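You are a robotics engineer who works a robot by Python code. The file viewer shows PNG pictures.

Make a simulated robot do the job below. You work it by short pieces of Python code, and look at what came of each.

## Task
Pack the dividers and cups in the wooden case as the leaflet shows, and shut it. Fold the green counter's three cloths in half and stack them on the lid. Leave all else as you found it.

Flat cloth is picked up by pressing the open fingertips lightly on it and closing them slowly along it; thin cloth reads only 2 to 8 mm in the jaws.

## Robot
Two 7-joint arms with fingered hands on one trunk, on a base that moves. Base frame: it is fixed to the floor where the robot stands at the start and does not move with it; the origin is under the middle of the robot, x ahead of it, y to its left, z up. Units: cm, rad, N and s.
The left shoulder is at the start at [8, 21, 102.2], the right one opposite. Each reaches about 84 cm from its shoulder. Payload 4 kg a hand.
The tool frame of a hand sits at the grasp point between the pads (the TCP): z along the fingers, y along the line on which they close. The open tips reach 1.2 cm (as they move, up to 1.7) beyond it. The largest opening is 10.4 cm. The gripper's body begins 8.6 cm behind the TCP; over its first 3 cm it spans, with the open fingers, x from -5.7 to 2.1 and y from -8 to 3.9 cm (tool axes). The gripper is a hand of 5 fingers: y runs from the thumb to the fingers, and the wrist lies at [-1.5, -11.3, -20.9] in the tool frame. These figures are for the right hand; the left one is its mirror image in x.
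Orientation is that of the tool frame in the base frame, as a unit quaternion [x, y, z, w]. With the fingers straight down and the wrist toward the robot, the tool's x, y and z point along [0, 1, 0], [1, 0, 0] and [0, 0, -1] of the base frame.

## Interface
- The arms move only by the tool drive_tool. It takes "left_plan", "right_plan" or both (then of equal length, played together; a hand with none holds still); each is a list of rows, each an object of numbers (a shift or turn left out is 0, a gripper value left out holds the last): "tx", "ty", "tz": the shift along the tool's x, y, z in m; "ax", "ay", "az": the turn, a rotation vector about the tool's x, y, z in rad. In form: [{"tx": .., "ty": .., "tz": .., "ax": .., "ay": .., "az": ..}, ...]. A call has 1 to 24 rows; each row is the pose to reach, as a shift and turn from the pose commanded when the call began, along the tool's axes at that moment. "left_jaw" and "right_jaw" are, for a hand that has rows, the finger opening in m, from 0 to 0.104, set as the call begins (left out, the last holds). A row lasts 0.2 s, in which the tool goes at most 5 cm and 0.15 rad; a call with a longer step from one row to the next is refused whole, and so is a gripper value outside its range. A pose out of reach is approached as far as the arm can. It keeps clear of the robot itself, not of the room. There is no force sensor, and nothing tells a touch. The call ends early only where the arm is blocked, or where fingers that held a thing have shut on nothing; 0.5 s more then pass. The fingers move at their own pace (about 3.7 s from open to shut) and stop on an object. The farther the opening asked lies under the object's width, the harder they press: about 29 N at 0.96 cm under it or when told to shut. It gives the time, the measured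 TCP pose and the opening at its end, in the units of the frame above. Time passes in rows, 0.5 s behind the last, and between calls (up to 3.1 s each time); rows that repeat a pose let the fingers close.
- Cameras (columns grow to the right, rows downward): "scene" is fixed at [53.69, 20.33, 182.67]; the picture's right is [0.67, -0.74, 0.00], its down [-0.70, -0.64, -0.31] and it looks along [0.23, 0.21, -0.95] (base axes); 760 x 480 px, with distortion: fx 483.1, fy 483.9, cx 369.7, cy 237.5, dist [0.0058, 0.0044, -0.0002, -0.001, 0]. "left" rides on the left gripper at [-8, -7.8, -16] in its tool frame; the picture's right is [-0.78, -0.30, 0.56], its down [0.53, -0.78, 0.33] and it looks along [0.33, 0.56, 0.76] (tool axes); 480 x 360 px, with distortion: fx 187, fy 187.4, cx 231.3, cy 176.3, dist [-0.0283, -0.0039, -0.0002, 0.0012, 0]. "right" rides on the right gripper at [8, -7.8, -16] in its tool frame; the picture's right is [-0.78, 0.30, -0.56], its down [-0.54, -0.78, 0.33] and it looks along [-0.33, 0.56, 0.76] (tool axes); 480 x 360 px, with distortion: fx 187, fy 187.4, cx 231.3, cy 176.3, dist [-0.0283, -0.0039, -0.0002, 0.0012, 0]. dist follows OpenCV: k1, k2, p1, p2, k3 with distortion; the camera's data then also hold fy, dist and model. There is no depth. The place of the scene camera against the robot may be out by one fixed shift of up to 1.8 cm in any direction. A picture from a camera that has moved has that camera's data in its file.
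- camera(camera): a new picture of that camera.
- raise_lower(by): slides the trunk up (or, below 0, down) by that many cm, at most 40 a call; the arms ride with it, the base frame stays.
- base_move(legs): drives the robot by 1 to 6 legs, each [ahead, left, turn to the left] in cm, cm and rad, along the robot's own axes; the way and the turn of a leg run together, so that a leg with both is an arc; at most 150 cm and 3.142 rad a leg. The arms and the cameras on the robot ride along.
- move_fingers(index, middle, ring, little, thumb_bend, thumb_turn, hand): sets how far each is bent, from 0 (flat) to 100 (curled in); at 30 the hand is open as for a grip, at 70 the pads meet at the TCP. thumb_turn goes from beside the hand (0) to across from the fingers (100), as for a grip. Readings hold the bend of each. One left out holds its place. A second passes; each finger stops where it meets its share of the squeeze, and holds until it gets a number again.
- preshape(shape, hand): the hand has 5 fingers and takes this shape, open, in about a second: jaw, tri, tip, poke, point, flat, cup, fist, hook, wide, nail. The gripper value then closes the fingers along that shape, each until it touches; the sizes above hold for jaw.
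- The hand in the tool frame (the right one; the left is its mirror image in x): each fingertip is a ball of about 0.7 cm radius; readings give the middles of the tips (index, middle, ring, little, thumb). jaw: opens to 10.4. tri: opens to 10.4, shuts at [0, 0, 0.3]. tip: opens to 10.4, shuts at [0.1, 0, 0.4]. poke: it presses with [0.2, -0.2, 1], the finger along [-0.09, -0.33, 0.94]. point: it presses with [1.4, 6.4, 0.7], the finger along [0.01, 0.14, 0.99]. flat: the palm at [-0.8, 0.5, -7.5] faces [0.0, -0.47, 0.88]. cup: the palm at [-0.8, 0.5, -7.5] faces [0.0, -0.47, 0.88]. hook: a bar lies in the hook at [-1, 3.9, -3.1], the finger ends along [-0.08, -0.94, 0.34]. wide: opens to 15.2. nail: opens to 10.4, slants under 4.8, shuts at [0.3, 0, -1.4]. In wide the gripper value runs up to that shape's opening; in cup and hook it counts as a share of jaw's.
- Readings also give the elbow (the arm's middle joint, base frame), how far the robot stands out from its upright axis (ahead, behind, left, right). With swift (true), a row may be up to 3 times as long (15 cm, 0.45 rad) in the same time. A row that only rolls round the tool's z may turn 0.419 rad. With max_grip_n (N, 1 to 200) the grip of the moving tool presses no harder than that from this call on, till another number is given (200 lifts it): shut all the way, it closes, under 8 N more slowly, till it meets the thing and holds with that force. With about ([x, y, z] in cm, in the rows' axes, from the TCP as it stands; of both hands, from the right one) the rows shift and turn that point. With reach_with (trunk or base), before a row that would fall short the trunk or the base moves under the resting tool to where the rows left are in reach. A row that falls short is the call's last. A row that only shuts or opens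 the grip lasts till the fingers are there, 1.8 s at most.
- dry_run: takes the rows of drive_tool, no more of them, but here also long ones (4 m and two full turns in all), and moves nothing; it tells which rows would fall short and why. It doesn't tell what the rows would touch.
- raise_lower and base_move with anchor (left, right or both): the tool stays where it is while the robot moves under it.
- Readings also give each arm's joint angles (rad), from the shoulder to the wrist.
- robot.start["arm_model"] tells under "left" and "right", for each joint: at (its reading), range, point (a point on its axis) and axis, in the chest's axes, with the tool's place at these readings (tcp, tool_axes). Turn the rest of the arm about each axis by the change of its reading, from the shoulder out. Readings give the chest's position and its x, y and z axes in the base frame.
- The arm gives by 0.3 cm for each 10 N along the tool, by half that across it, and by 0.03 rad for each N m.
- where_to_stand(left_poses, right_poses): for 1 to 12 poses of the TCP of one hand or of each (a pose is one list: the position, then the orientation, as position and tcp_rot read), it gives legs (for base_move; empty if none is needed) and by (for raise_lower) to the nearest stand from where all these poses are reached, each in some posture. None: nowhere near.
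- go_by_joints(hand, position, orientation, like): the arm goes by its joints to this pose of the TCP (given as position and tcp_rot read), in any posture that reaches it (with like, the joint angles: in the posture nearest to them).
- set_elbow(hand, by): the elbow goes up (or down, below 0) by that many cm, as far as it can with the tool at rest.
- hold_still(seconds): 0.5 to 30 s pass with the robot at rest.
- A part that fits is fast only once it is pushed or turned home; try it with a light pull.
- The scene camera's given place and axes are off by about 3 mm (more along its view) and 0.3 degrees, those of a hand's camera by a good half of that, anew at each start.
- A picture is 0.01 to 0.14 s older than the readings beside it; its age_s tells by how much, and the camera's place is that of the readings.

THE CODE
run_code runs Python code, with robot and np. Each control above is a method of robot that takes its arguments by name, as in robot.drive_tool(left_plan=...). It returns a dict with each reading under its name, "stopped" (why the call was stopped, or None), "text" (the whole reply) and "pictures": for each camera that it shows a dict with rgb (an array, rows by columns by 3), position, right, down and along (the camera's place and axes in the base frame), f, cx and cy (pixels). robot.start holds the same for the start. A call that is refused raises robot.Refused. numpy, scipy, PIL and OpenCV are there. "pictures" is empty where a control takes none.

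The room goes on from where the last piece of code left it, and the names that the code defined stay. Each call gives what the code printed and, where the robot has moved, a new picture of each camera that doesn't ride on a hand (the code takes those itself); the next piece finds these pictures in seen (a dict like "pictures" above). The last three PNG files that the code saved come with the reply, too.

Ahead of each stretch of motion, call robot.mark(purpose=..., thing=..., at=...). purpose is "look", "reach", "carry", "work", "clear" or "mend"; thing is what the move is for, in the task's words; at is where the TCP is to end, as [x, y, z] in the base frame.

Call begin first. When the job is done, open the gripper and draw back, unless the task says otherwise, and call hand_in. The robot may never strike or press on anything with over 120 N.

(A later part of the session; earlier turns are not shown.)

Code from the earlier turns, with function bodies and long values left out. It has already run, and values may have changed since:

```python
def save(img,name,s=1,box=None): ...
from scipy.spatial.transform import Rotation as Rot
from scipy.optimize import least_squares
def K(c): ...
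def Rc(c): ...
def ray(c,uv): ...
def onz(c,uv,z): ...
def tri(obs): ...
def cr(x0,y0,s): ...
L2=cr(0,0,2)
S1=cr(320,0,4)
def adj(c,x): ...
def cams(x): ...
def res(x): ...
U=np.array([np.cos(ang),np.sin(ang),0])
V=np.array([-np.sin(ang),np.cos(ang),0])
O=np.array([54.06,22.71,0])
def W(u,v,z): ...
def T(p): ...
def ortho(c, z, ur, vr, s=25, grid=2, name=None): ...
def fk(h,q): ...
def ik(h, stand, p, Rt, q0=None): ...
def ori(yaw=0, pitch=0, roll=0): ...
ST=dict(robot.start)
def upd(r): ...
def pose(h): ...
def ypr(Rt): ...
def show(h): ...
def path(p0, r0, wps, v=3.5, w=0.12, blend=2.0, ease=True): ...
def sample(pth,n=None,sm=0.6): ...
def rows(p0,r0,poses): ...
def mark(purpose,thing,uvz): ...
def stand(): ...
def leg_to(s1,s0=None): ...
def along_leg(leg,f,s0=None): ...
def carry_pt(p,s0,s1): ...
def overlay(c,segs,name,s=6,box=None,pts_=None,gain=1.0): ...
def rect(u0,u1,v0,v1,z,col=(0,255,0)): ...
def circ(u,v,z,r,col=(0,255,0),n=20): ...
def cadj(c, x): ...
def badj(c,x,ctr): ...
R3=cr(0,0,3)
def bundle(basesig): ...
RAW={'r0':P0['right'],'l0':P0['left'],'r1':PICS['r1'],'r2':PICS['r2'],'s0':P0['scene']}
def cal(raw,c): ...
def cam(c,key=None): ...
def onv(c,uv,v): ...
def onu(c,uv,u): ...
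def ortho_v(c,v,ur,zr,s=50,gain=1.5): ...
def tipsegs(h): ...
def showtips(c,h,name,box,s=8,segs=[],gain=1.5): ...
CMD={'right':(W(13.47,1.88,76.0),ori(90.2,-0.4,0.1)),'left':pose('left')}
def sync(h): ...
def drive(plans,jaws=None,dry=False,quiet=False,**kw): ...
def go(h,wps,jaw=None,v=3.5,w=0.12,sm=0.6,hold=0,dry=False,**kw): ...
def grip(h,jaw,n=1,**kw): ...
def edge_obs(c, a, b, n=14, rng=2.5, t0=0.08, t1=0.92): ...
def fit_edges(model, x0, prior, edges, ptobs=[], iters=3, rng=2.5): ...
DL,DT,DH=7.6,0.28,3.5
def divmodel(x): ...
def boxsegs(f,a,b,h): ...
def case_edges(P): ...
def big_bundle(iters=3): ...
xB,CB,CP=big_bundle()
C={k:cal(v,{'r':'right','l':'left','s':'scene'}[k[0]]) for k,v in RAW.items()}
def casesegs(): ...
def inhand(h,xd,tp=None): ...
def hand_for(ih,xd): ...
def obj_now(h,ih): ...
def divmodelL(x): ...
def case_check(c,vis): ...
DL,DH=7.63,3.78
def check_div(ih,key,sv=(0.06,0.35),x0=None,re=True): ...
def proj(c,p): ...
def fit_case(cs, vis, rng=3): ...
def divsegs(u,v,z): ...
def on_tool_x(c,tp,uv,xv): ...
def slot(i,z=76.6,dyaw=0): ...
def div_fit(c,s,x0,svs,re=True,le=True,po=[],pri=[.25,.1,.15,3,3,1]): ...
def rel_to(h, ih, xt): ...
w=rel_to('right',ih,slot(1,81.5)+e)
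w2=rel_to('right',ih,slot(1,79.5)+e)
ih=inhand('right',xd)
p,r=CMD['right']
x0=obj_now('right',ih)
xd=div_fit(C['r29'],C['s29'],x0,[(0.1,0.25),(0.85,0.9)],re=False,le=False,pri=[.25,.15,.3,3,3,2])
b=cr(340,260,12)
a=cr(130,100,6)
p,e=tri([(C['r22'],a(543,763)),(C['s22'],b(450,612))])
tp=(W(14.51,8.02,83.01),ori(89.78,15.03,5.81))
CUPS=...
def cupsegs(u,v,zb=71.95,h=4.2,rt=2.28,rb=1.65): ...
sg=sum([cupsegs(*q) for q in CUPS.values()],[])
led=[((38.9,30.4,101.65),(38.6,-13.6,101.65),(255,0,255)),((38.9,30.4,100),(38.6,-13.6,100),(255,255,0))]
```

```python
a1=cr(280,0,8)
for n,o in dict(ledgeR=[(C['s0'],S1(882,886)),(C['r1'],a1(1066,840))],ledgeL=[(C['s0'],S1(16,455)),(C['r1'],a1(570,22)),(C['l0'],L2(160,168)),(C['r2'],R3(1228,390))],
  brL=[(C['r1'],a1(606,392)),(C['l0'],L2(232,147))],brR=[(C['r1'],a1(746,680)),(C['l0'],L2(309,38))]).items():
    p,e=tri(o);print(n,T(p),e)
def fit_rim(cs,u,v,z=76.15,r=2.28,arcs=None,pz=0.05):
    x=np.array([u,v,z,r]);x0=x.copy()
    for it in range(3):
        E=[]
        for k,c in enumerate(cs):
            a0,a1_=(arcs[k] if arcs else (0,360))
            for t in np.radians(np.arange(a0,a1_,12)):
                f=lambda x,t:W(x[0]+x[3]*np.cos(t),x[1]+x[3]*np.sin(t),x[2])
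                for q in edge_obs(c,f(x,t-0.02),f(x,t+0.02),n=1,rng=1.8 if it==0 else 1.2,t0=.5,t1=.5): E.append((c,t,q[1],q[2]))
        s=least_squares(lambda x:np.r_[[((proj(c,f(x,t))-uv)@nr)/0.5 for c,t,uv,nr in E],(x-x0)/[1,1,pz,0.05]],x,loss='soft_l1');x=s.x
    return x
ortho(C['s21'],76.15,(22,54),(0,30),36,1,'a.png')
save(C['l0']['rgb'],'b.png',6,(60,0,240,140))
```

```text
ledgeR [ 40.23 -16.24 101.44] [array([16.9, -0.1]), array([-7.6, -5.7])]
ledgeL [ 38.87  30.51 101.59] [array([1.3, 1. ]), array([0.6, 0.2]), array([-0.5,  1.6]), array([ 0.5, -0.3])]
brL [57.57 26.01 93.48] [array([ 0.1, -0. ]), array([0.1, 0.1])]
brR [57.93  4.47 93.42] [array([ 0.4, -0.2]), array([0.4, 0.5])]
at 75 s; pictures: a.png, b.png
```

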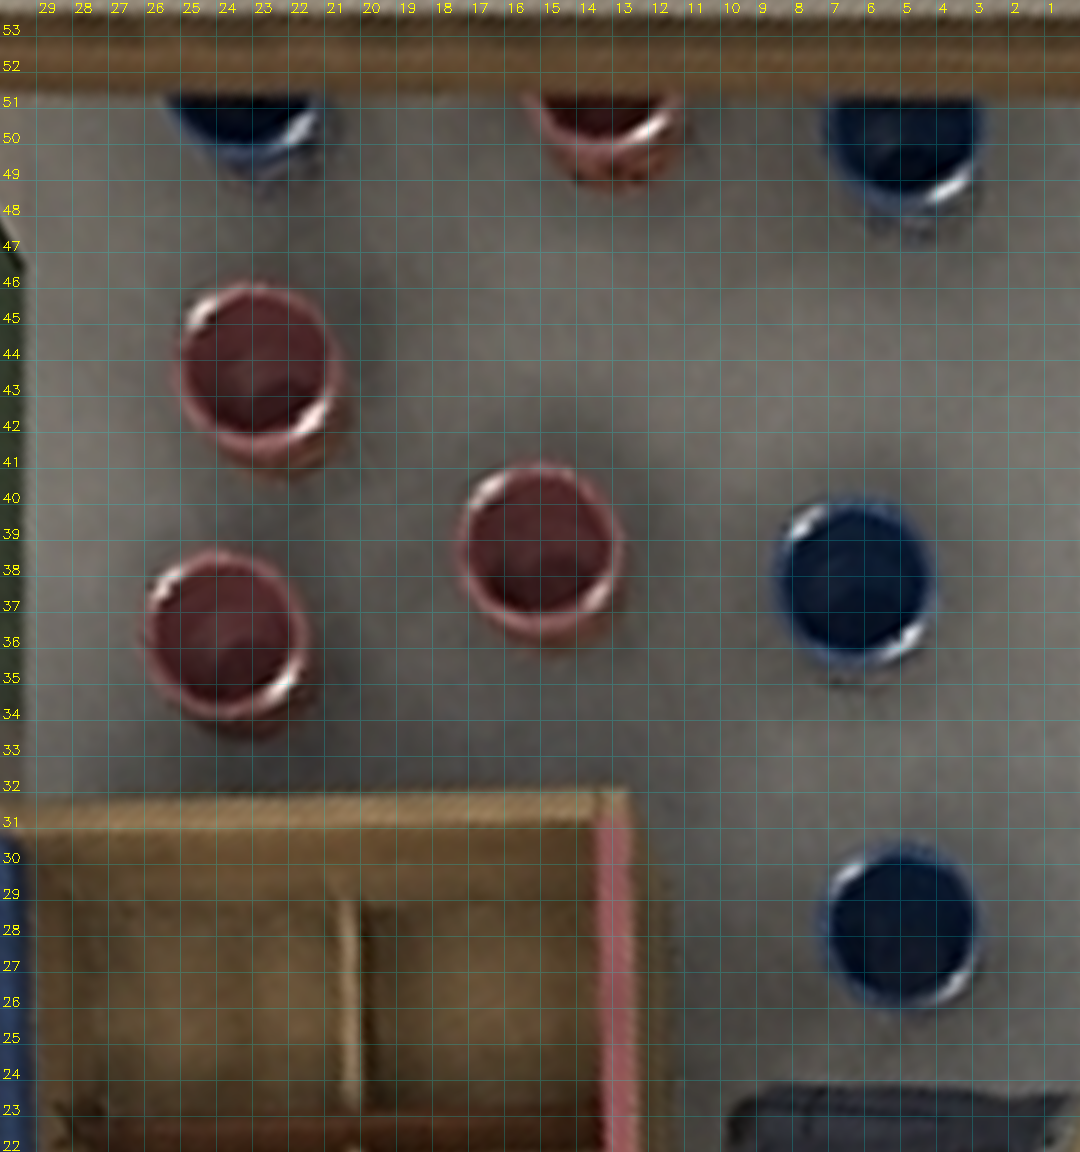

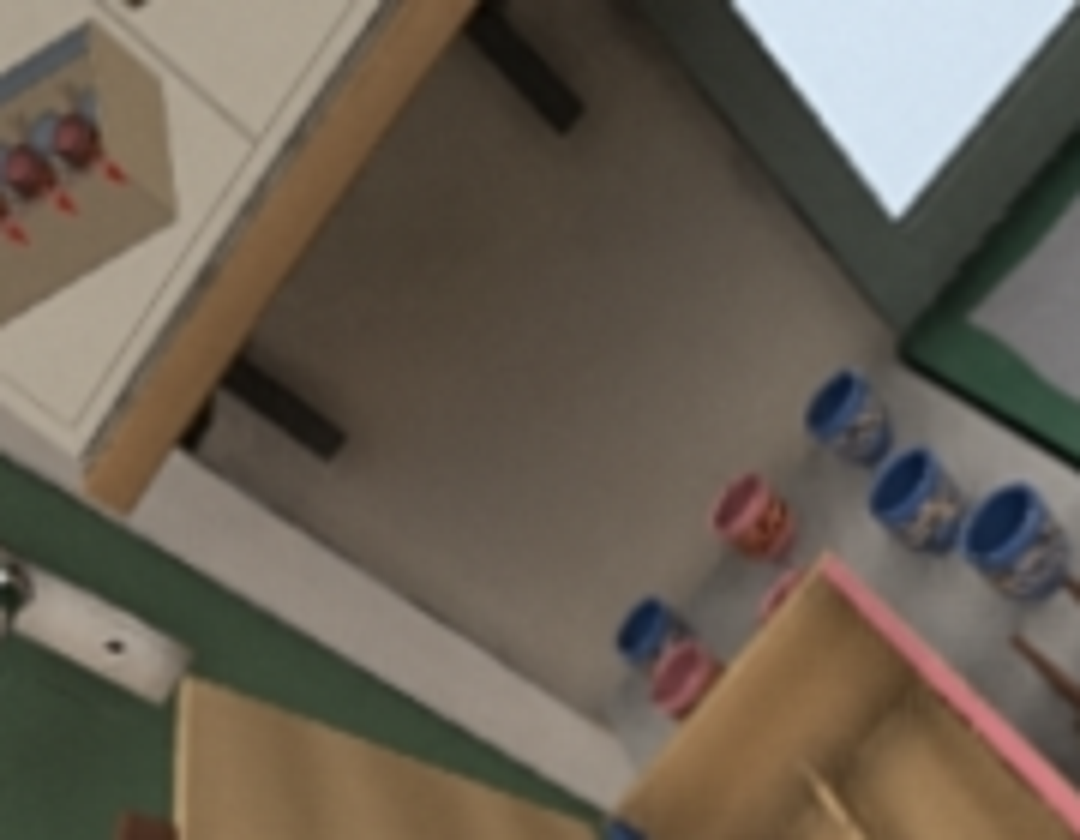

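```python
for k in('b1','b2','p1','p2','p3'):
    x=fit_rim([C['s21']],*CUPS[k]);CUPS[k]=tuple(x[:2]);print(k,x)
CUPS.update(b3=(50.35,5.1),b4=(51.95,23.4),p4=(52.0,13.4))
PIN=np.array([0.08,-0.1,0.33]);RM=2.1
def pinch_pose(uv,zr,typ,yaw,pitch,roll=0,depth=0.8):
    r=ori(yaw,pitch,roll);d=np.array([np.cos(np.radians(yaw)),np.sin(np.radians(yaw))])*(RM if typ=='T' else -RM)
    return T(W(uv[0]+d[0],uv[1]+d[1],zr-depth)-r.apply(PIN)),r
def up(w,dz,v=None,du=0,dv=0): return (np.array(w[0])+[du,dv,dz],w[1])+((v,) if v else ())
mark('clear','third divider',(15.6,19.1,84))
grip('right',2.2)
p=T(CMD['right'][0]);r=CMD['right'][1]
g=pinch_pose(CUPS['b1'],76.15,'F',40,8);print(g[0])
mark('reach','blue cup',g[0])
go('right',[(p+[0,0,3],r,1.8),(p+[1,-1,8],ori(8,7,3)),up(g,8.5,du=-1,dv=1.5),up(g,3),up(g,0,1.2)],hold=0)
C['r30']=cam('right','r30');C['s30']=cam('scene','s30')
fit_case([C['s30']],[{'fo':(.3,.95),'ni':(.1,.9),'no':(.5,.95),'bo':(.05,.95),'bl':(.05,.95),'po':(.03,.5),'pi':(.03,.5)}])
sg=casesegs()+sum([cupsegs(*q) for q in CUPS.values()],[])
showtips(C['r30'],'right','a.png',(120,60,330,270),5,sg);overlay(C['s30'],sum([boxsegs(divmodel(slot(i)),DT,DL,DH) for i in range(3)],[]),'b.png',6,(240,190,420,370),gain=1.5);
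```

```text
Traceback (most recent call last):
  File "code53", line 3, in <module>
    x=fit_rim([C['s21']],*CUPS[k]);CUPS[k]=tuple(x[:2]);print(k,x)
  File "code52", line 14, in fit_rim
    for q in edge_obs(c,f(x,t-0.02),f(x,t+0.02),n=1,rng=1.8 if it==0 else 1.2,t0=.5,t1=.5): E.append((c,t,q[1],q[2]))
             ~~~~~~~~^^^^^^^^^^^^^^^^^^^^^^^^^^^^^^^^^^^^^^^^^^^^^^^^^^^^^^^^^^^^^^^^^^^^^
  File "code17", line 5, in edge_obs
    Pw=a+ts[:,None]*(b-a);uv=proj(c,Pw);uv2=proj(c,Pw+1e-3*(b-a));d=uv2-uv;d/=np.linalg.norm(d,axis=1)[:,None];nr=np.c_[-d[:,1],d[:,0]]
                                                                              ~~~~~~~~~~~~~~^^^^^^^^^^
numpy.exceptions.AxisError: axis 1 is out of bounds for array of dimension 1
at 75 s; pictures: none, as the robot has not moved
```

```python
def fit_rim(cs,u,v,z=76.15,r=2.28,arcs=None,pz=0.05):
    x=np.array([u,v,z,r]);x0=x.copy()
    f=lambda x,t:W(x[0]+x[3]*np.cos(t),x[1]+x[3]*np.sin(t),x[2])
    for it in range(3):
        E=[]
        for k,c in enumerate(cs):
            a0,a1_=(arcs[k] if arcs else (0,360))
            for t in np.radians(np.arange(a0,a1_,12)):
                for q in edge_obs(c,f(x,t-0.02),f(x,t+0.02),n=2,rng=1.5 if it==0 else 1.0,t0=.49,t1=.51)[:1]: E.append((c,t,q[1],q[2]))
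        s=least_squares(lambda x:np.r_[[((proj(c,f(x,t))-uv)@nr)/0.5 for c,t,uv,nr in E],(x-x0)/[1,1,pz,0.05]],x,loss='soft_l1');x=s.x
    return x
CUPS=dict(b1=(28.26,4.95),b2=(37.85,6.3),p1=(36.35,23.75),p2=(38.8,15.05),p3=(43.85,22.9),b3=(50.4,4.9),p4=(52.0,13.3),b4=(51.9,23.25))
for k in('b1','b2','p1','p2','p3'): print(k,fit_rim([C['s21']],*CUPS[k]))
PIN=np.array([0.08,-0.1,0.33]);RM=2.1
def pinch_pose(uv,zr,typ,yaw,pitch,roll=0,depth=0.8):
    r=ori(yaw,pitch,roll);d=np.array([np.cos(np.radians(yaw)),np.sin(np.radians(yaw))])*(RM if typ=='T' else -RM)
    return T(W(uv[0]+d[0],uv[1]+d[1],zr-depth)-r.apply(PIN)),r
def up(w,dz,v=None,du=0,dv=0): return (np.array(w[0])+[du,dv,dz],w[1])+((v,) if v else ())
mark('clear','third divider',(15.6,19.1,84))
grip('right',2.2)
p=T(CMD['right'][0]);r=CMD['right'][1]
g=pinch_pose(CUPS['b1'],76.15,'F',40,8);print(g[0])
mark('reach','blue cup',g[0])
go('right',[(p+[0,0,3],r,1.8),(p+[1,-1,8],ori(8,7,3)),up(g,8.5,du=-1,dv=1.5),up(g,3),up(g,0,1.2)],hold=0)
C['r30']=cam('right','r30');C['s30']=cam('scene','s30')
fit_case([C['s30']],[{'fo':(.3,.95),'ni':(.1,.9),'no':(.5,.95),'bo':(.05,.95),'bl':(.05,.95),'po':(.03,.5),'pi':(.03,.5)}])
sg=casesegs()+sum([cupsegs(*q) for q in CUPS.values()],[])
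showtips(C['r30'],'right','a.png',(120,60,330,270),5,sg);overlay(C['s30'],sum([boxsegs(divmodel(slot(i)),DT,DL,DH) for i in range(3)],[]),'b.png',6,(240,190,420,370),gain=1.5);
```

```text
b1 [28.38  5.18 76.15  2.21]
b2 [37.63  6.53 76.15  2.28]
p1 [36.28 23.57 76.15  2.17]
p2 [38.8  15.06 76.15  2.33]
p3 [43.61 22.97 76.15  2.18]
right uvz [15.58 19.1  76.38] ypr [0.24 6.6  3.29] gap 2.17 elbow [  8.13 -12.14 103.3 ] q [0.632, 1.59, -1.855, 2.044, 0.684, -1.438, 1.895] t 76.5
   err [-0.08 -0.04  0.06] [-0.04 -0.11 -0.21]
[26.74  3.57 75.69]
right uvz [26.71  3.47 75.78] ypr [40.03  8.06  0.12] gap 2.18 elbow [ -5.48 -26.87  98.9 ] q [1.311, 1.454, -1.724, 1.662, 1.475, -0.642, -0.049] t 79.7
   err [-0.04 -0.11  0.09] [-0.06  0.12 -0.03]
 edges [(14, 0.1), (14, -0.0), (14, 0.0), (13, -0.3), (14, 0.2), (14, -0.0), (14, 0.1)]  pts []
case [15.54 20.13  1.72]
a.png box (120, 60, 330, 270) s 5
b.png box (240, 190, 420, 370) s 6
at 80 s; pictures: scene, a.png, b.png
```

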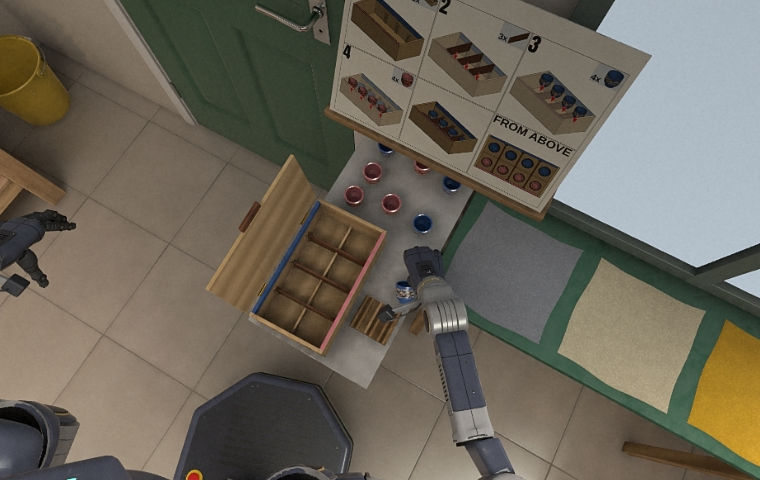

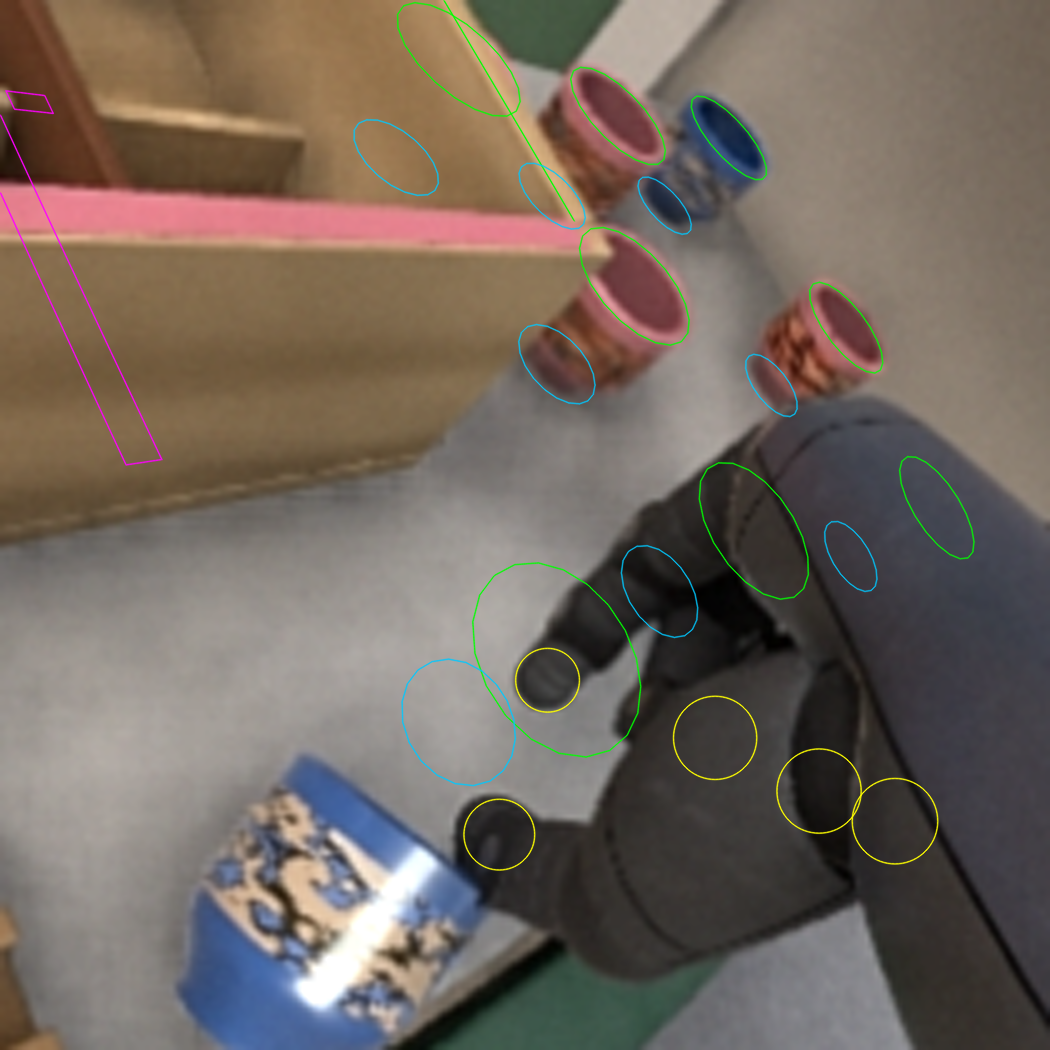

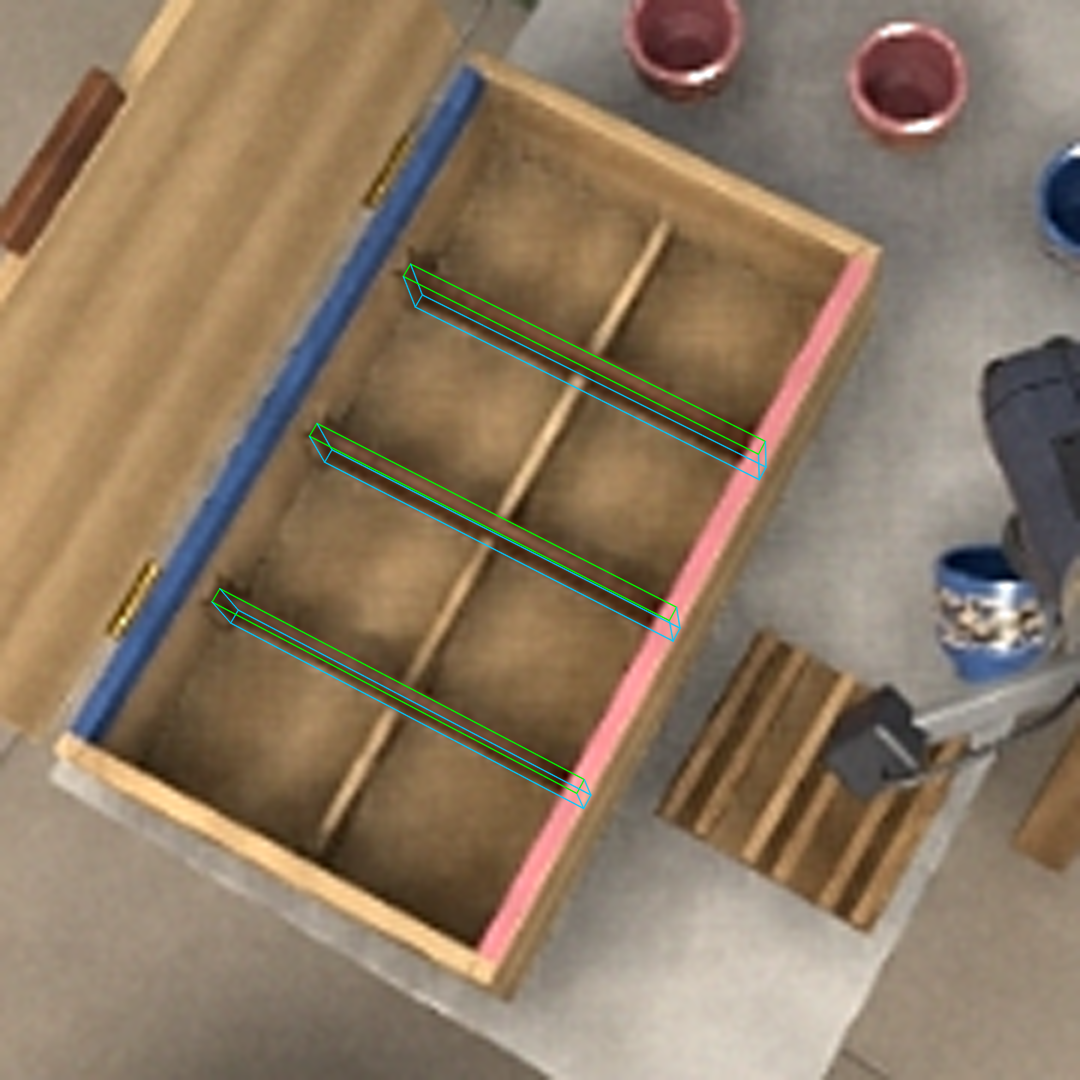

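```python
print(ST['time_s'])
C['r31']=cam('right','r31');C['s31']=cam('scene','s31');print(ST['time_s']);show('right');print(ST['right_fingertips'],ST['right_bend'])
save(np.clip(C['r31']['rgb']*1.3,0,255).astype('u1'),'a.png',6,(100,150,300,330))
save(np.clip(C['s31']['rgb']*1.5,0,255).astype('u1'),'b.png',10,(345,240,455,350))
```

```text
79.7
79.7
right uvz [26.71  3.47 75.78] ypr [40.03  8.06  0.12] gap 2.18 elbow [ -5.48 -26.87  98.9 ] q [1.311, 1.454, -1.724, 1.662, 1.475, -0.642, -0.049] t 79.7
[[0.04, 1.73, 0.37], [-0.81, -0.46, -4.75], [-2.53, -0.72, -5.56], [-3.62, -0.84, -6.25], [-0.07, -1.9, 0.26]] [61.0, 93.0, 95.0, 96.0, 61.0, 100.0]
at 80 s; pictures: a.png, b.png
```

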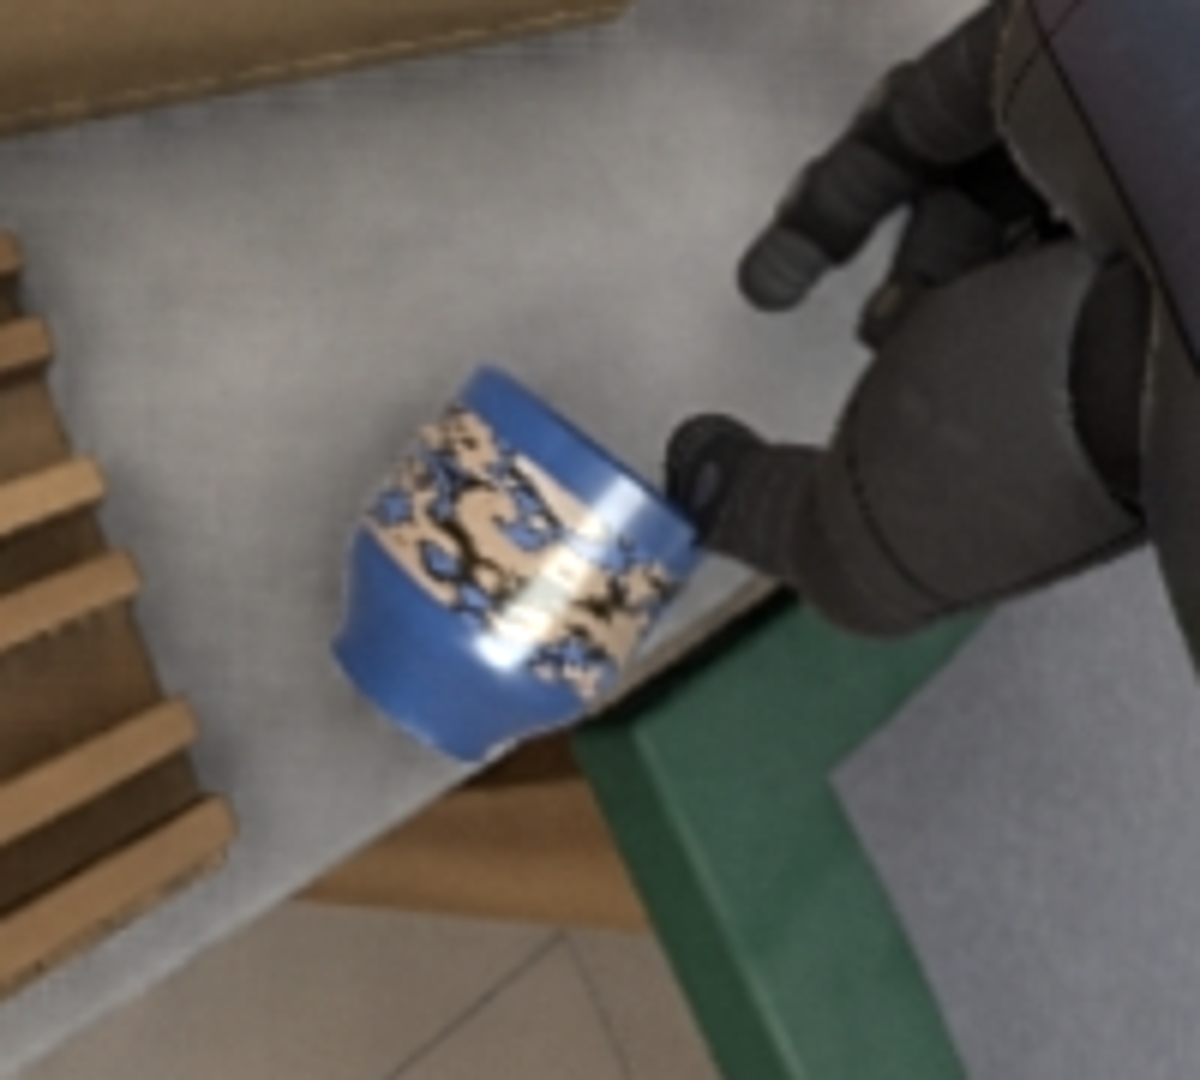

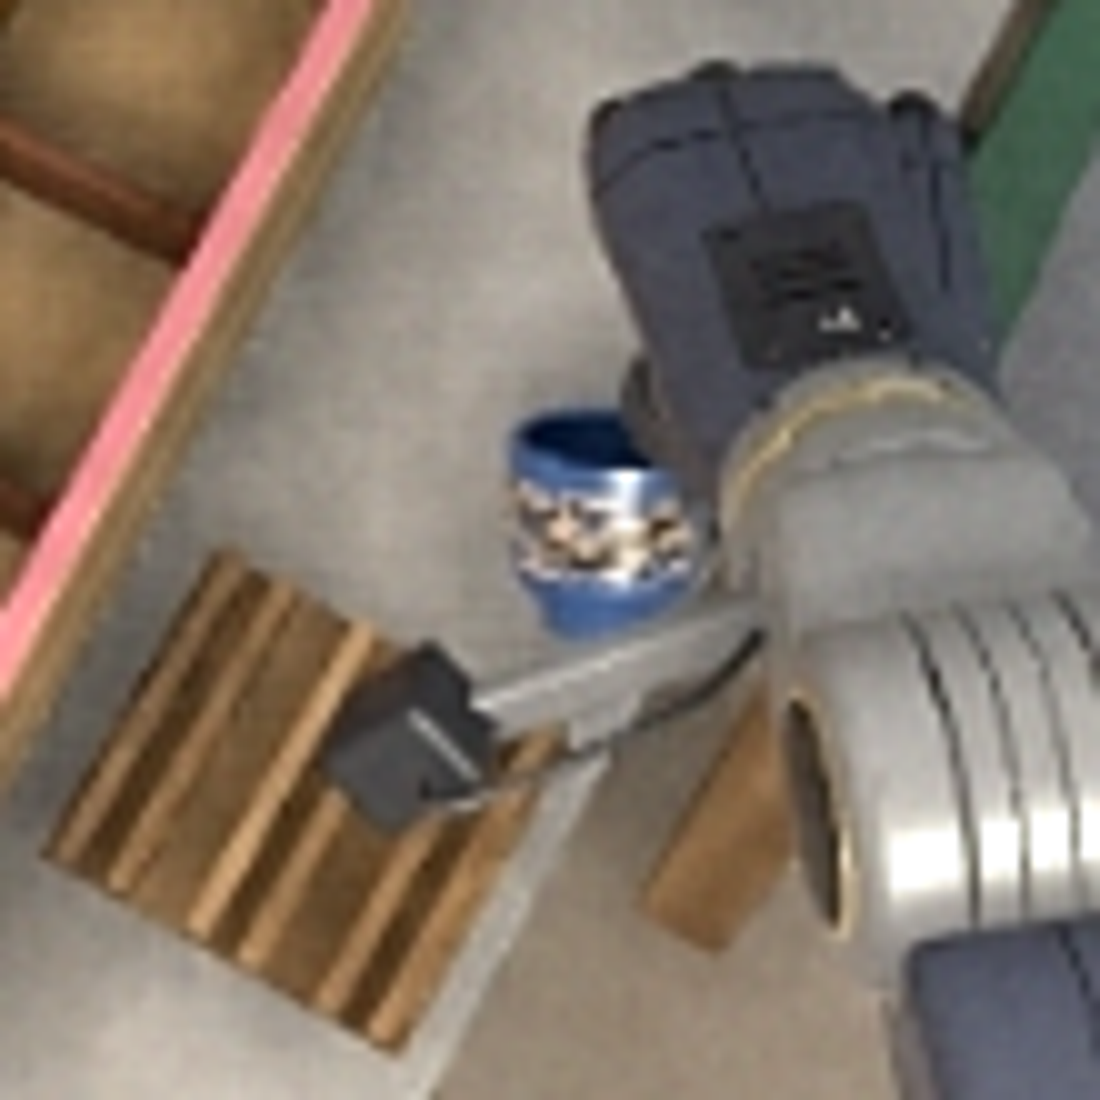

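```python
a=cr(100,150,6);b=cr(345,240,10)
p1,e=tri([(C['r31'],a(590,451)),(C['s31'],b(590,440))]);print('rim centre',T(p1),e)
p2,e=tri([(C['r31'],a(405,700)),(C['s31'],b(600,612))]);print('base centre',T(p2),e)
print(np.linalg.norm(p1-p2),T(p1)-T(p2))
for t in tipsegs('right'):print(t)
def cupaxis(x):
    az,el=np.radians(x[3:5]);ax=np.array([np.cos(el)*np.cos(az),np.cos(el)*np.sin(az),np.sin(el)])
    e1=np.array([-np.sin(az),np.cos(az),0]);return ax,e1,np.cross(ax,e1)
PROF=[(0,2.28),(0.8,2.28),(2.0,2.25),(2.7,2.08),(3.3,1.75),(3.9,1.38),(4.2,1.38)]
def cup3d(x,prof=None,n=24):
    ax,e1,e2=cupaxis(x);s=[];t=np.linspace(0,2*np.pi,n+1)
    for k,(d,r) in enumerate(prof or PROF):
        P_=[x[:3]-ax*d+r*(np.cos(q)*e1+np.sin(q)*e2) for q in t]
        s+=[(P_[i],P_[i+1],(0,255,0) if k==0 else (0,200,255)) for i in range(n)]
    return s
d=T(p1)-T(p2);xc=np.r_[T(p1),np.degrees(np.arctan2(d[1],d[0])),np.degrees(np.arcsin(d[2]/np.linalg.norm(d)))];print(xc)
showtips(C['r31'],'right','a.png',(140,190,250,290),10,cup3d(xc),gain=1.3);overlay(C['s31'],cup3d(xc),'b.png',18,(380,265,430,315),gain=1.5);
```

```text
rim centre [23.31  3.39 75.13] [array([-0.3, -0.7]), array([0.3, 0.1])]
base centre [20.43  1.41 72.37] [array([ 0.5, -1.9]), array([0.3, 0.7])]
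4.4572391328727745 [2.88 1.98 2.76]
[28.03  4.63 75.66]
[26.37  2.12 80.42]
[27.2   0.56 81.18]
[27.74 -0.41 81.84]
[25.34  2.23 75.26]
[23.31  3.39 75.13 34.56 38.32]
a.png box (140, 190, 250, 290) s 10
b.png box (380, 265, 430, 315) s 18
at 80 s; pictures: a.png, b.png
```

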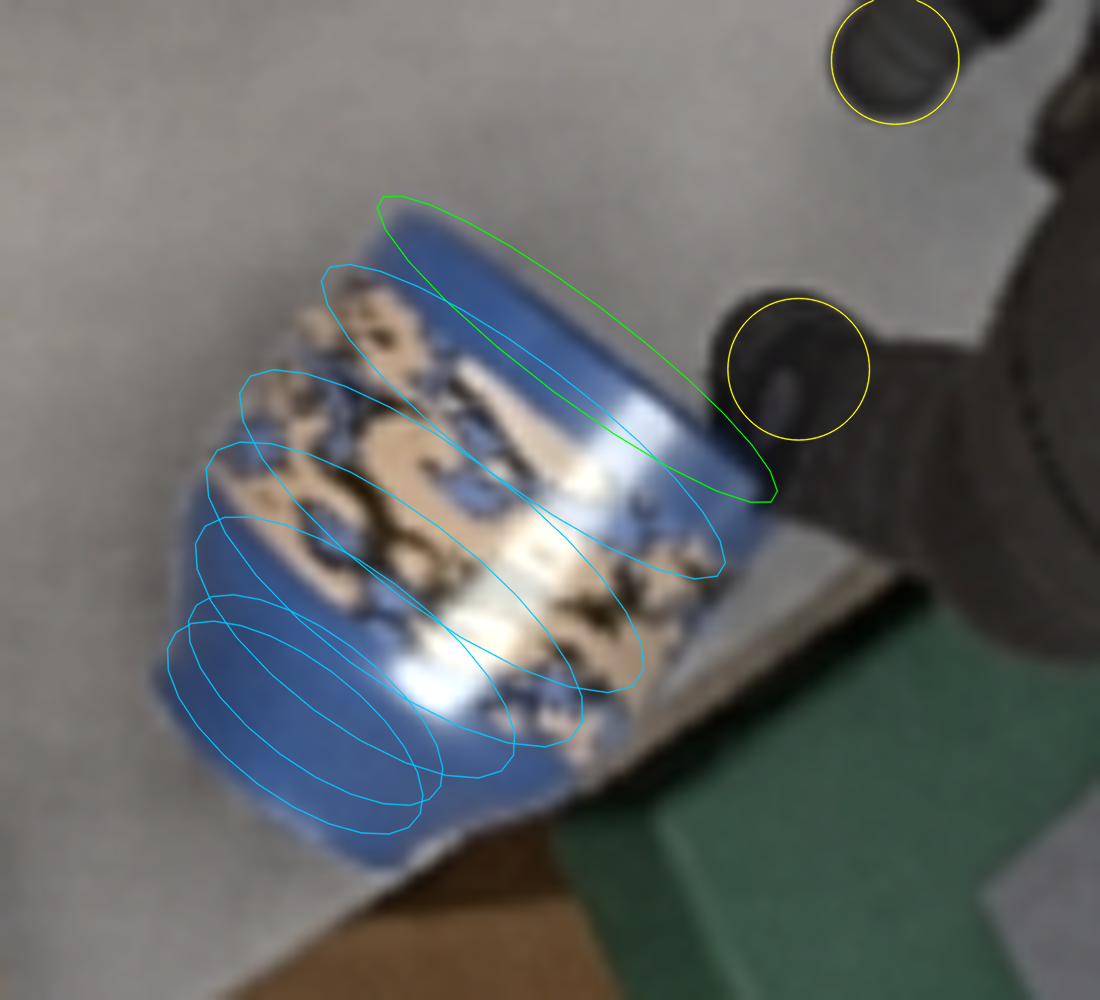

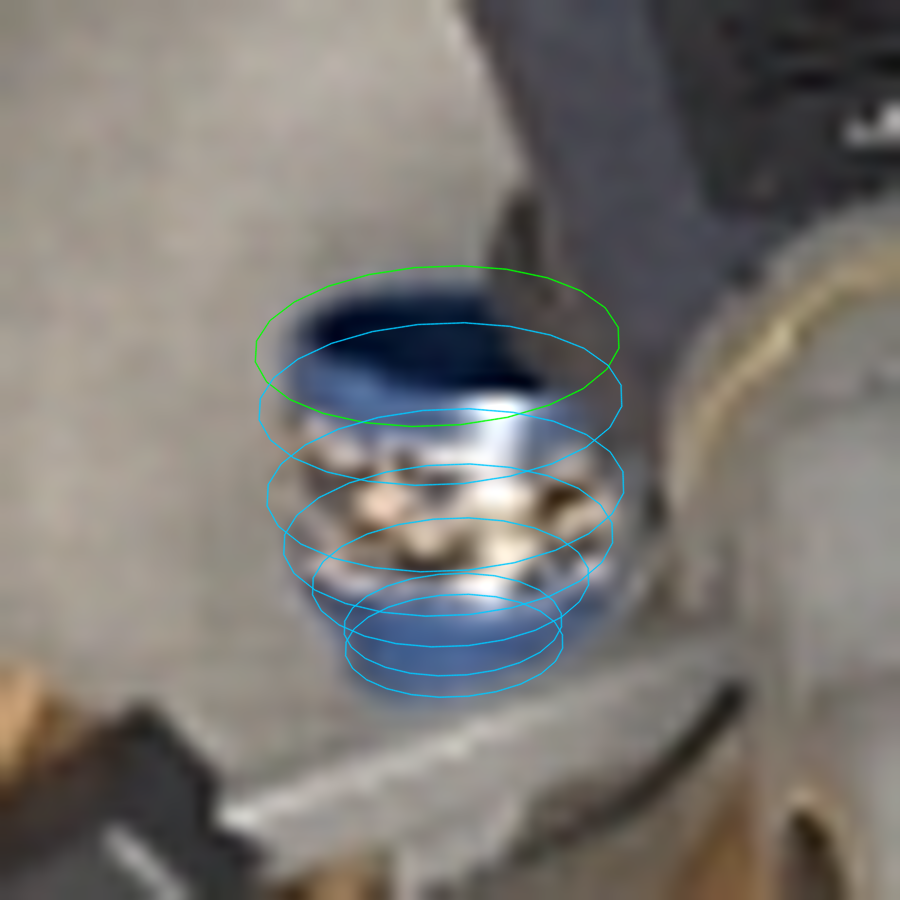

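```python
from scipy.interpolate import PchipInterpolator
a=cr(140,190,10);b=cr(380,265,18)
silH=[(398,216),(345,282),(300,330),(250,400),(205,465),(183,520),(176,590),(170,640),(152,680),(200,752),(300,830),(375,868),(440,845),(500,820),(580,790),(630,745),(680,655),(730,585),(765,530),(757,497),(450,232),(560,322),(680,420)]
silS=[(285,340),(330,302),(420,288),(283,400),(280,470),(290,560),(325,620),(345,680),(400,710),(610,610),(640,520)]
DS=np.array([0,0.6,1.3,2.0,2.6,3.2,3.8,4.2])
def sd_ray(c,uv,x):
    ax,_,_=cupaxis(x);o=T(c['position']);d=ray(c,uv);d=np.array([d@U,d@V,d[2]])
    t0=(x[:3]-o)@d;ts=t0+np.linspace(-5,5,201);P_=o+ts[:,None]*d-x[:3]
    h=-(P_@ax);r=np.linalg.norm(P_+h[:,None]*ax,axis=1);H=x[13]
    rr=PchipInterpolator(DS*H/4.2,x[5:13])(np.clip(h,0,H))
    return np.maximum(np.maximum((r-rr)*0.92,-h),h-H).min()
def lowest(x):
    ax,_,_=cupaxis(x);h=np.linspace(0,x[13],30);rr=PchipInterpolator(DS*x[13]/4.2,x[5:13])(h)
    return x[2]-h*ax[2]-rr*np.sqrt(1-ax[2]**2)
x0=np.r_[23.2,3.3,75.2,34,28,2.18,2.22,2.3,2.33,2.25,1.9,1.5,1.5,4.2]
def res(x):
    lo=lowest(x)
    return np.r_[[sd_ray(C['r31'],a(*q),x)/0.05 for q in silH],[sd_ray(C['s31'],b(*q),x)/0.1 for q in silS],(lo.min()-71.95)/0.1,(x[13]-4.2)/0.15,(x[5:13]-x0[5:13])/0.4]
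s=least_squares(res,x0,loss='soft_l1',diff_step=1e-4);xc=s.x;print(xc,s.cost);print(lowest(xc))
PROF=list(zip(DS*xc[13]/4.2,xc[5:13]))
showtips(C['r31'],'right','a.png',(140,190,250,290),9,cup3d(xc),gain=1.3);overlay(C['s31'],cup3d(xc),'b.png',14,(380,265,430,315),gain=1.5);
```

```text
[23.4   3.3  75.18 32.21 27.94  2.17  2.19  2.25  2.23  2.24  1.98  1.54  1.43  4.33] 10.671832377418692
[73.26 73.19 73.12 73.04 72.97 72.89 72.81 72.72 72.64 72.57 72.5  72.43 72.36 72.3  72.23 72.16 72.08 72.01 71.94 71.89 71.88 71.88 71.88 71.9  71.93 71.97
 71.99 71.97 71.94 71.89]
a.png box (140, 190, 250, 290) s 9
b.png box (380, 265, 430, 315) s 14
at 80 s; pictures: a.png, b.png
```

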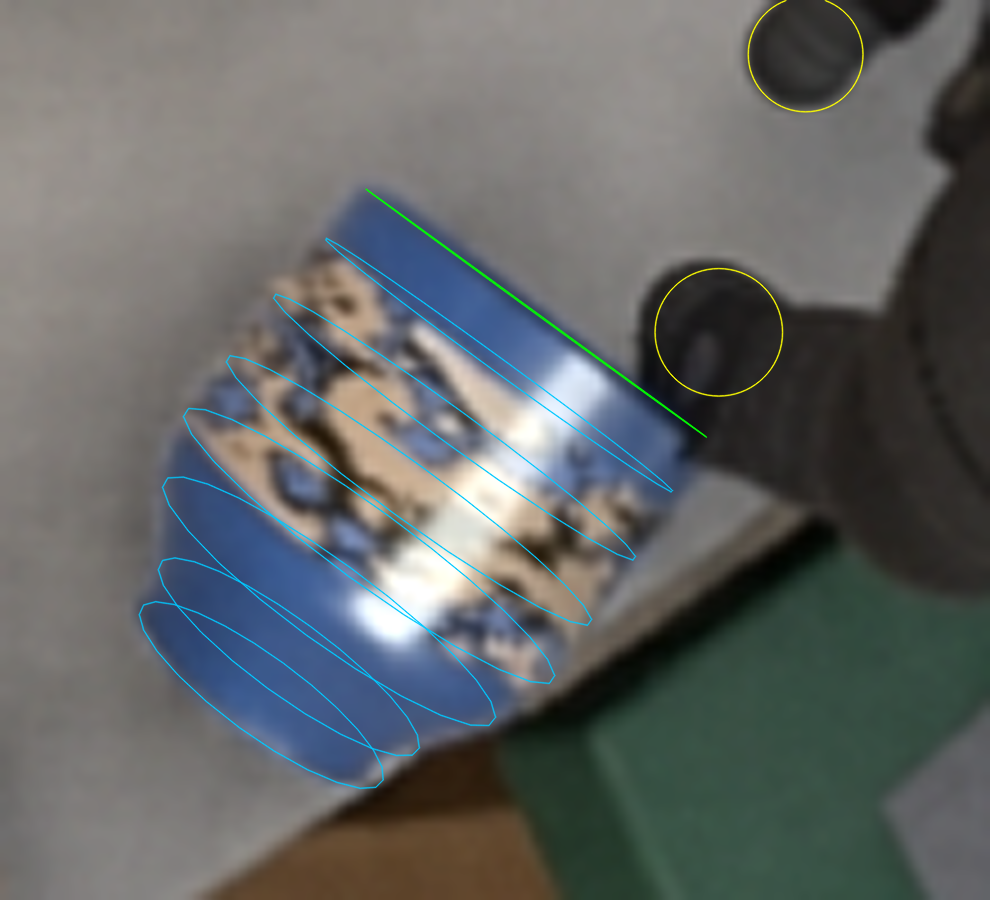

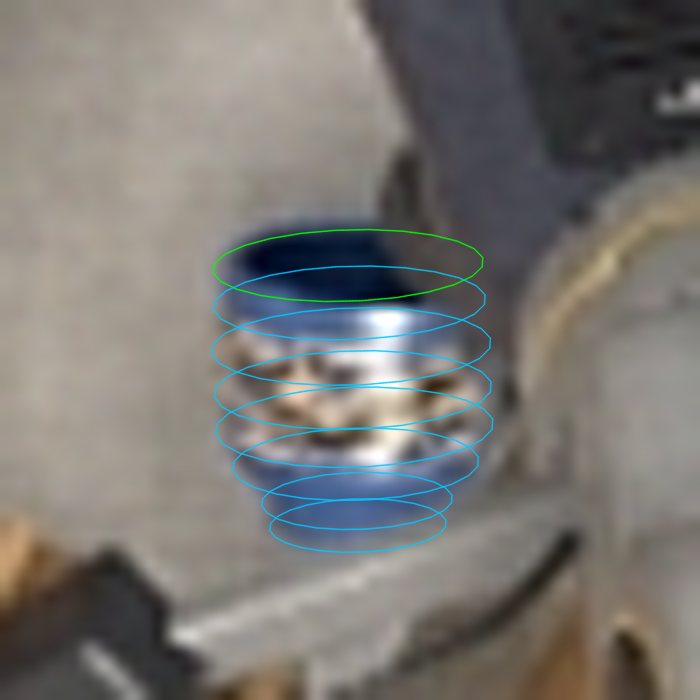

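```python
def hand_spheres(g):
    D=(g-1.4)/2
    ch={'index':[((0.08,g/2+0.68,0.37),.7),((0.2,2.33+.84*D,-0.9),.82),((0.45,3.07+.52*D,-3.4),.9),((0.9,2.9,-7.4),1.15)],
     'mid':[((-.85,-.43,-4.7),.7),((-.85,.65,-3),.8),((-.85,3.3,-3),.9),((-.8,2.9,-7.6),1.15)],
     'ring':[((-2.5,-.7,-5.5),.7),((-2.55,.2,-3.9),.8),((-2.6,2.6,-3.9),.85),((-2.7,2.6,-8),1.1)],
     'little':[((-3.65,-.8,-6.2),.7),((-3.9,-.3,-4.9),.75),((-4.2,1.6,-5.2),.8),((-4.6,2,-8.8),1.1),((-4.2,-4,-13),1.6)],
     'thumb':[((0,-(g/2+.85),.28),.72),((.05,-2.6-.73*D,-1.7),.9),((.2,-3.3-.4*D,-4.6),1.4),((.3,-4.3,-8),2.0),((0,-6,-12),2.3)],
     'cam':[((1,-7.5,-16),1),((8.6,-8.6,-17),1.0)],'camb':[((8.6,-8.6,-17),1.9),((8.6,-8.6,-17.1),1.9)],
     'wrist':[((-1.5,-5,-12.5),3.8),((-1.5,-9,-18),3.8)],'wristb':[((-1.5,-11.3,-20.9),5.3),((-1.5,-11.3,-21),5.3)]}
    P_=[];R_=[];N=[]
    for n,c in ch.items():
        for (p,r),(q,s) in zip(c[:-1],c[1:]):
            for t in np.linspace(0,1,6): P_.append(np.array(p)*(1-t)+np.array(q)*t);R_.append(r*(1-t)+s*t);N.append(n)
    return np.array(P_),np.array(R_),N
def boxd(P_,c,h): 
    q=abs(P_-c)-h;return np.linalg.norm(np.maximum(q,0),axis=1)+np.minimum(q.max(1),0)
def cyld(P_,u,v,zb,zt,r):
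    q=np.c_[np.hypot(P_[:,0]-u,P_[:,1]-v)-r,abs(P_[:,2]-(zb+zt)/2)-(zt-zb)/2];return np.linalg.norm(np.maximum(q,0),axis=1)+np.minimum(q.max(1),0)
def cell(i,row,du=0,dv=0):
    a=np.radians(CP['yaw']);x=[-10.7,-3.55,3.55,10.7][i]+du;y=(3.95 if row=='b' else -3.95)+dv
    return (CP['uc']+x*np.cos(a)-y*np.sin(a),CP['vc']+x*np.sin(a)+y*np.cos(a))
INCASE={}
def clearance(w,g,skip=(),hand='right'):
    P_,R_,N=hand_spheres(g)
    if hand=='left':P_=P_*[-1,1,1]
    Pw=W(*w[0])+w[1].apply(P_);Pt=np.c_[(Pw-O)@U,(Pw-O)@V,Pw[:,2]]
    Q=Rot.from_euler('z',-CP['yaw'],degrees=True).apply(Pt-[CP['uc'],CP['vc'],0])
    ob={'blue':boxd(Q,[0,8.15,76.4],[14.85,.39,4.45]),'pink':boxd(Q,[0,-8.15,76.4],[14.85,.39,4.45]),'near':boxd(Q,[-14.46,0,76.4],[.39,8.5,4.45]),'far':boxd(Q,[14.46,0,76.4],[.39,8.5,4.45]),
        'ridge':boxd(Q,[0,0,74],[14,.25,1.1]),'ledge':boxd(Pt,[48,8.5,110],[9.2,22.5,10]),'wall':56.8-Pt[:,0],'table':Pt[:,2]-71.95}
    for k,u in enumerate((-7.09,0,7.09)):
        ob['div%d'%k]=boxd(Q,[u,0,74.75],[.38,7.7,1.93]);ob['rib%d'%k]=np.minimum(boxd(Q,[u,7.5,75.2],[.85,.3,2.3]),boxd(Q,[u,-7.5,75.2],[.85,.3,2.3]))
    Lq=Rot.from_euler('x',11.5,degrees=True).apply(Q-[0,8.55,81.2]);ob['lid']=boxd(Lq,[0,.4,9.3],[14.85,.4,9.3])
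    for k,q in CUPS.items():
        if k not in skip and k not in INCASE: ob[k]=cyld(Pt,*q,71.95,76.2,2.25)
    for k,q in INCASE.items():
        if k not in skip: ob[k]=cyld(Pt,*q,72.85,77.1,2.25)
    res_=sorted([((d-R_).min(),k,N[int((d-R_).argmin())]) for k,d in ob.items()])
    return [(round(float(d),2),k,n) for d,k,n in res_[:3]]
def out_pose(uv,zr,yaw,pitch,roll,depth):
    r=ori(yaw,pitch,roll);return T(W(uv[0],uv[1],zr-depth)-r.apply([0.04,-0.08,0.33])),r
print('righted cup, roll -32')
for i in range(4):
    best=sorted([(clearance(out_pose(cell(i,'b',0,dv),77.12,yw,0,-32,1.2),5.2,('b1',)),yw,dv) for yw in range(30,160,10) for dv in(0,-.5)],reverse=True)
    print(i,best[0],[b_ for b_ in best if b_[2]==0][0])
print('outside pinch, free lean')
for row in'bp':
  for i in range(4):
    best=sorted([(clearance(out_pose(cell(i,row,0,-.3 if row=='b' else .3),77.12,yw,pt,rl,1.0),5.2,('b1',)),yw,pt,rl) for yw in range(30,160,10) for pt in(-10,0,10) for rl in(-30,-20,-10,0,10,20,30)],reverse=True)
    print(row,i,best[0])
print('rim pinch')
for row in'bp':
  for i in range(4):
    best=sorted([(clearance(pinch_pose(cell(i,row),77.12,'F' if row=='b' else 'T',yw,pt,0),1.3,('b1',)),yw,pt) for yw in range(30,160,10) for pt in((8,) if row=='b' else (-5,))],reverse=True)
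    print(row,i,best[0])
```

```text
righted cup, roll -32
0 ([(-1.15, 'near', 'index'), (0.33, 'ridge', 'thumb'), (0.42, 'div0', 'thumb')], 130, -0.5) ([(-1.15, 'near', 'index'), (0.33, 'blue', 'index'), (0.42, 'div0', 'thumb')], 130, 0)
1 ([(-0.22, 'div0', 'index'), (-0.22, 'rib0', 'index'), (0.19, 'ridge', 'thumb')], 120, -0.5) ([(-0.61, 'div0', 'index'), (-0.23, 'rib0', 'index'), (0.33, 'blue', 'index')], 130, 0)
2 ([(-0.21, 'rib1', 'index'), (-0.21, 'div1', 'index'), (0.19, 'ridge', 'thumb')], 120, -0.5) ([(-0.61, 'div1', 'index'), (-0.23, 'rib1', 'index'), (0.33, 'blue', 'index')], 130, 0)
3 ([(-0.2, 'rib2', 'index'), (-0.15, 'div2', 'index'), (0.19, 'ridge', 'thumb')], 120, -0.5) ([(-0.58, 'div2', 'index'), (-0.23, 'rib2', 'index'), (0.33, 'blue', 'index')], 130, 0)
outside pinch, free lean
b 0 ([(0.19, 'div0', 'index'), (0.25, 'ridge', 'thumb'), (0.29, 'rib0', 'index')], 50, 10, 30)
b 1 ([(0.17, 'rib0', 'index'), (0.19, 'div0', 'index'), (0.22, 'ridge', 'thumb')], 130, 10, -20)
b 2 ([(0.18, 'rib1', 'index'), (0.19, 'div1', 'index'), (0.22, 'ridge', 'thumb')], 130, 10, -20)
b 3 ([(0.18, 'rib2', 'index'), (0.22, 'ridge', 'thumb'), (0.25, 'div2', 'index')], 130, 10, -20)
p 0 ([(0.19, 'near', 'index'), (0.19, 'ridge', 'index'), (0.35, 'div0', 'thumb')], 130, -10, 20)
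p 1 ([(0.15, 'div0', 'index'), (0.17, 'ridge', 'index'), (0.23, 'div1', 'thumb')], 130, -10, 30)
p 2 ([(0.16, 'div1', 'index'), (0.17, 'ridge', 'index'), (0.22, 'div2', 'thumb')], 130, -10, 30)
p 3 ([(0.06, 'far', 'ring'), (0.14, 'ridge', 'index'), (0.2, 'div2', 'thumb')], 50, -10, -30)
rim pinch
b 0 ([(0.46, 'div0', 'thumb'), (0.54, 'ridge', 'thumb'), (1.7, 'blue', 'ring')], 120, 8)
b 1 ([(0.44, 'ridge', 'thumb'), (0.89, 'div0', 'thumb'), (2.31, 'blue', 'index')], 70, 8)
b 2 ([(0.44, 'ridge', 'thumb'), (0.9, 'div1', 'thumb'), (2.31, 'blue', 'index')], 70, 8)
b 3 ([(0.25, 'far', 'ring'), (0.34, 'div2', 'thumb'), (0.56, 'ridge', 'thumb')], 60, 8)
p 0 ([(0.44, 'ridge', 'index'), (0.95, 'div0', 'index'), (1.69, 'near', 'thumb')], 70, -5)
p 1 ([(0.44, 'ridge', 'index'), (0.9, 'div1', 'index'), (1.89, 'pink', 'thumb')], 70, -5)
p 2 ([(0.44, 'ridge', 'index'), (0.89, 'div2', 'index'), (1.89, 'pink', 'thumb')], 70, -5)
p 3 ([(0.34, 'div2', 'index'), (0.45, 'far', 'little'), (0.51, 'ridge', 'index')], 120, -5)
at 80 s; pictures: none, as the robot has not moved
```

```python
ax,_,_=cupaxis(xc);Pc=xc[:3]-1.4*ax;print(Pc)
rg_=ori(122,0,8);gm=(T(W(*Pc)-rg_.apply([0.04,-0.08,0.33])),rg_)
p=T(CMD['right'][0]);r=CMD['right'][1]
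wp=[(p+[1.3,0.2,1.0],r,0.4),(p+[1.5,0.3,4.5],r,1.2),up(gm,6.0,du=0)]
for w_ in wp+[gm]:print(clearance(w_,6.5,('b1',)))
r_=go('right',wp,dry=True)
mark('mend','blue cup',gm[0])
go('right',wp[:2],hold=0)
C['s32']=cam('scene','s32');C['r32']=cam('right','r32')
overlay(C['s32'],cup3d(xc),'b.png',14,(380,265,430,315),gain=1.5);overlay(C['r32'],cup3d(xc),'a.png',8,gain=1.3);
```

```text
[22.36  2.64 74.52]
[(3.17, 'table', 'thumb'), (3.92, 'b2', 'index'), (4.53, 'pink', 'index')]
[(4.55, 'pink', 'index'), (4.59, 'far', 'index'), (5.36, 'b2', 'index')]
[(1.39, 'ledge', 'wristb'), (4.47, 'pink', 'index'), (6.69, 'rib2', 'index')]
[(1.84, 'table', 'index'), (2.8, 'ledge', 'wristb'), (3.71, 'pink', 'little')]
DRY 21 rows: every row is in reach
right uvz [28.16  3.72 80.28] ypr [40.04  8.09  0.01] gap 2.18 elbow [ -4.44 -26.4  101.2 ] q [1.274, 1.532, -1.634, 1.628, 1.574, -0.723, -0.063] t 82.0
   err [-0.09 -0.15  0.09] [-0.09  0.01 -0.04]
b.png box (380, 265, 430, 315) s 14
a.png box (119, 222, 193, 299) s 8
at 82 s; pictures: scene, b.png, a.png
```

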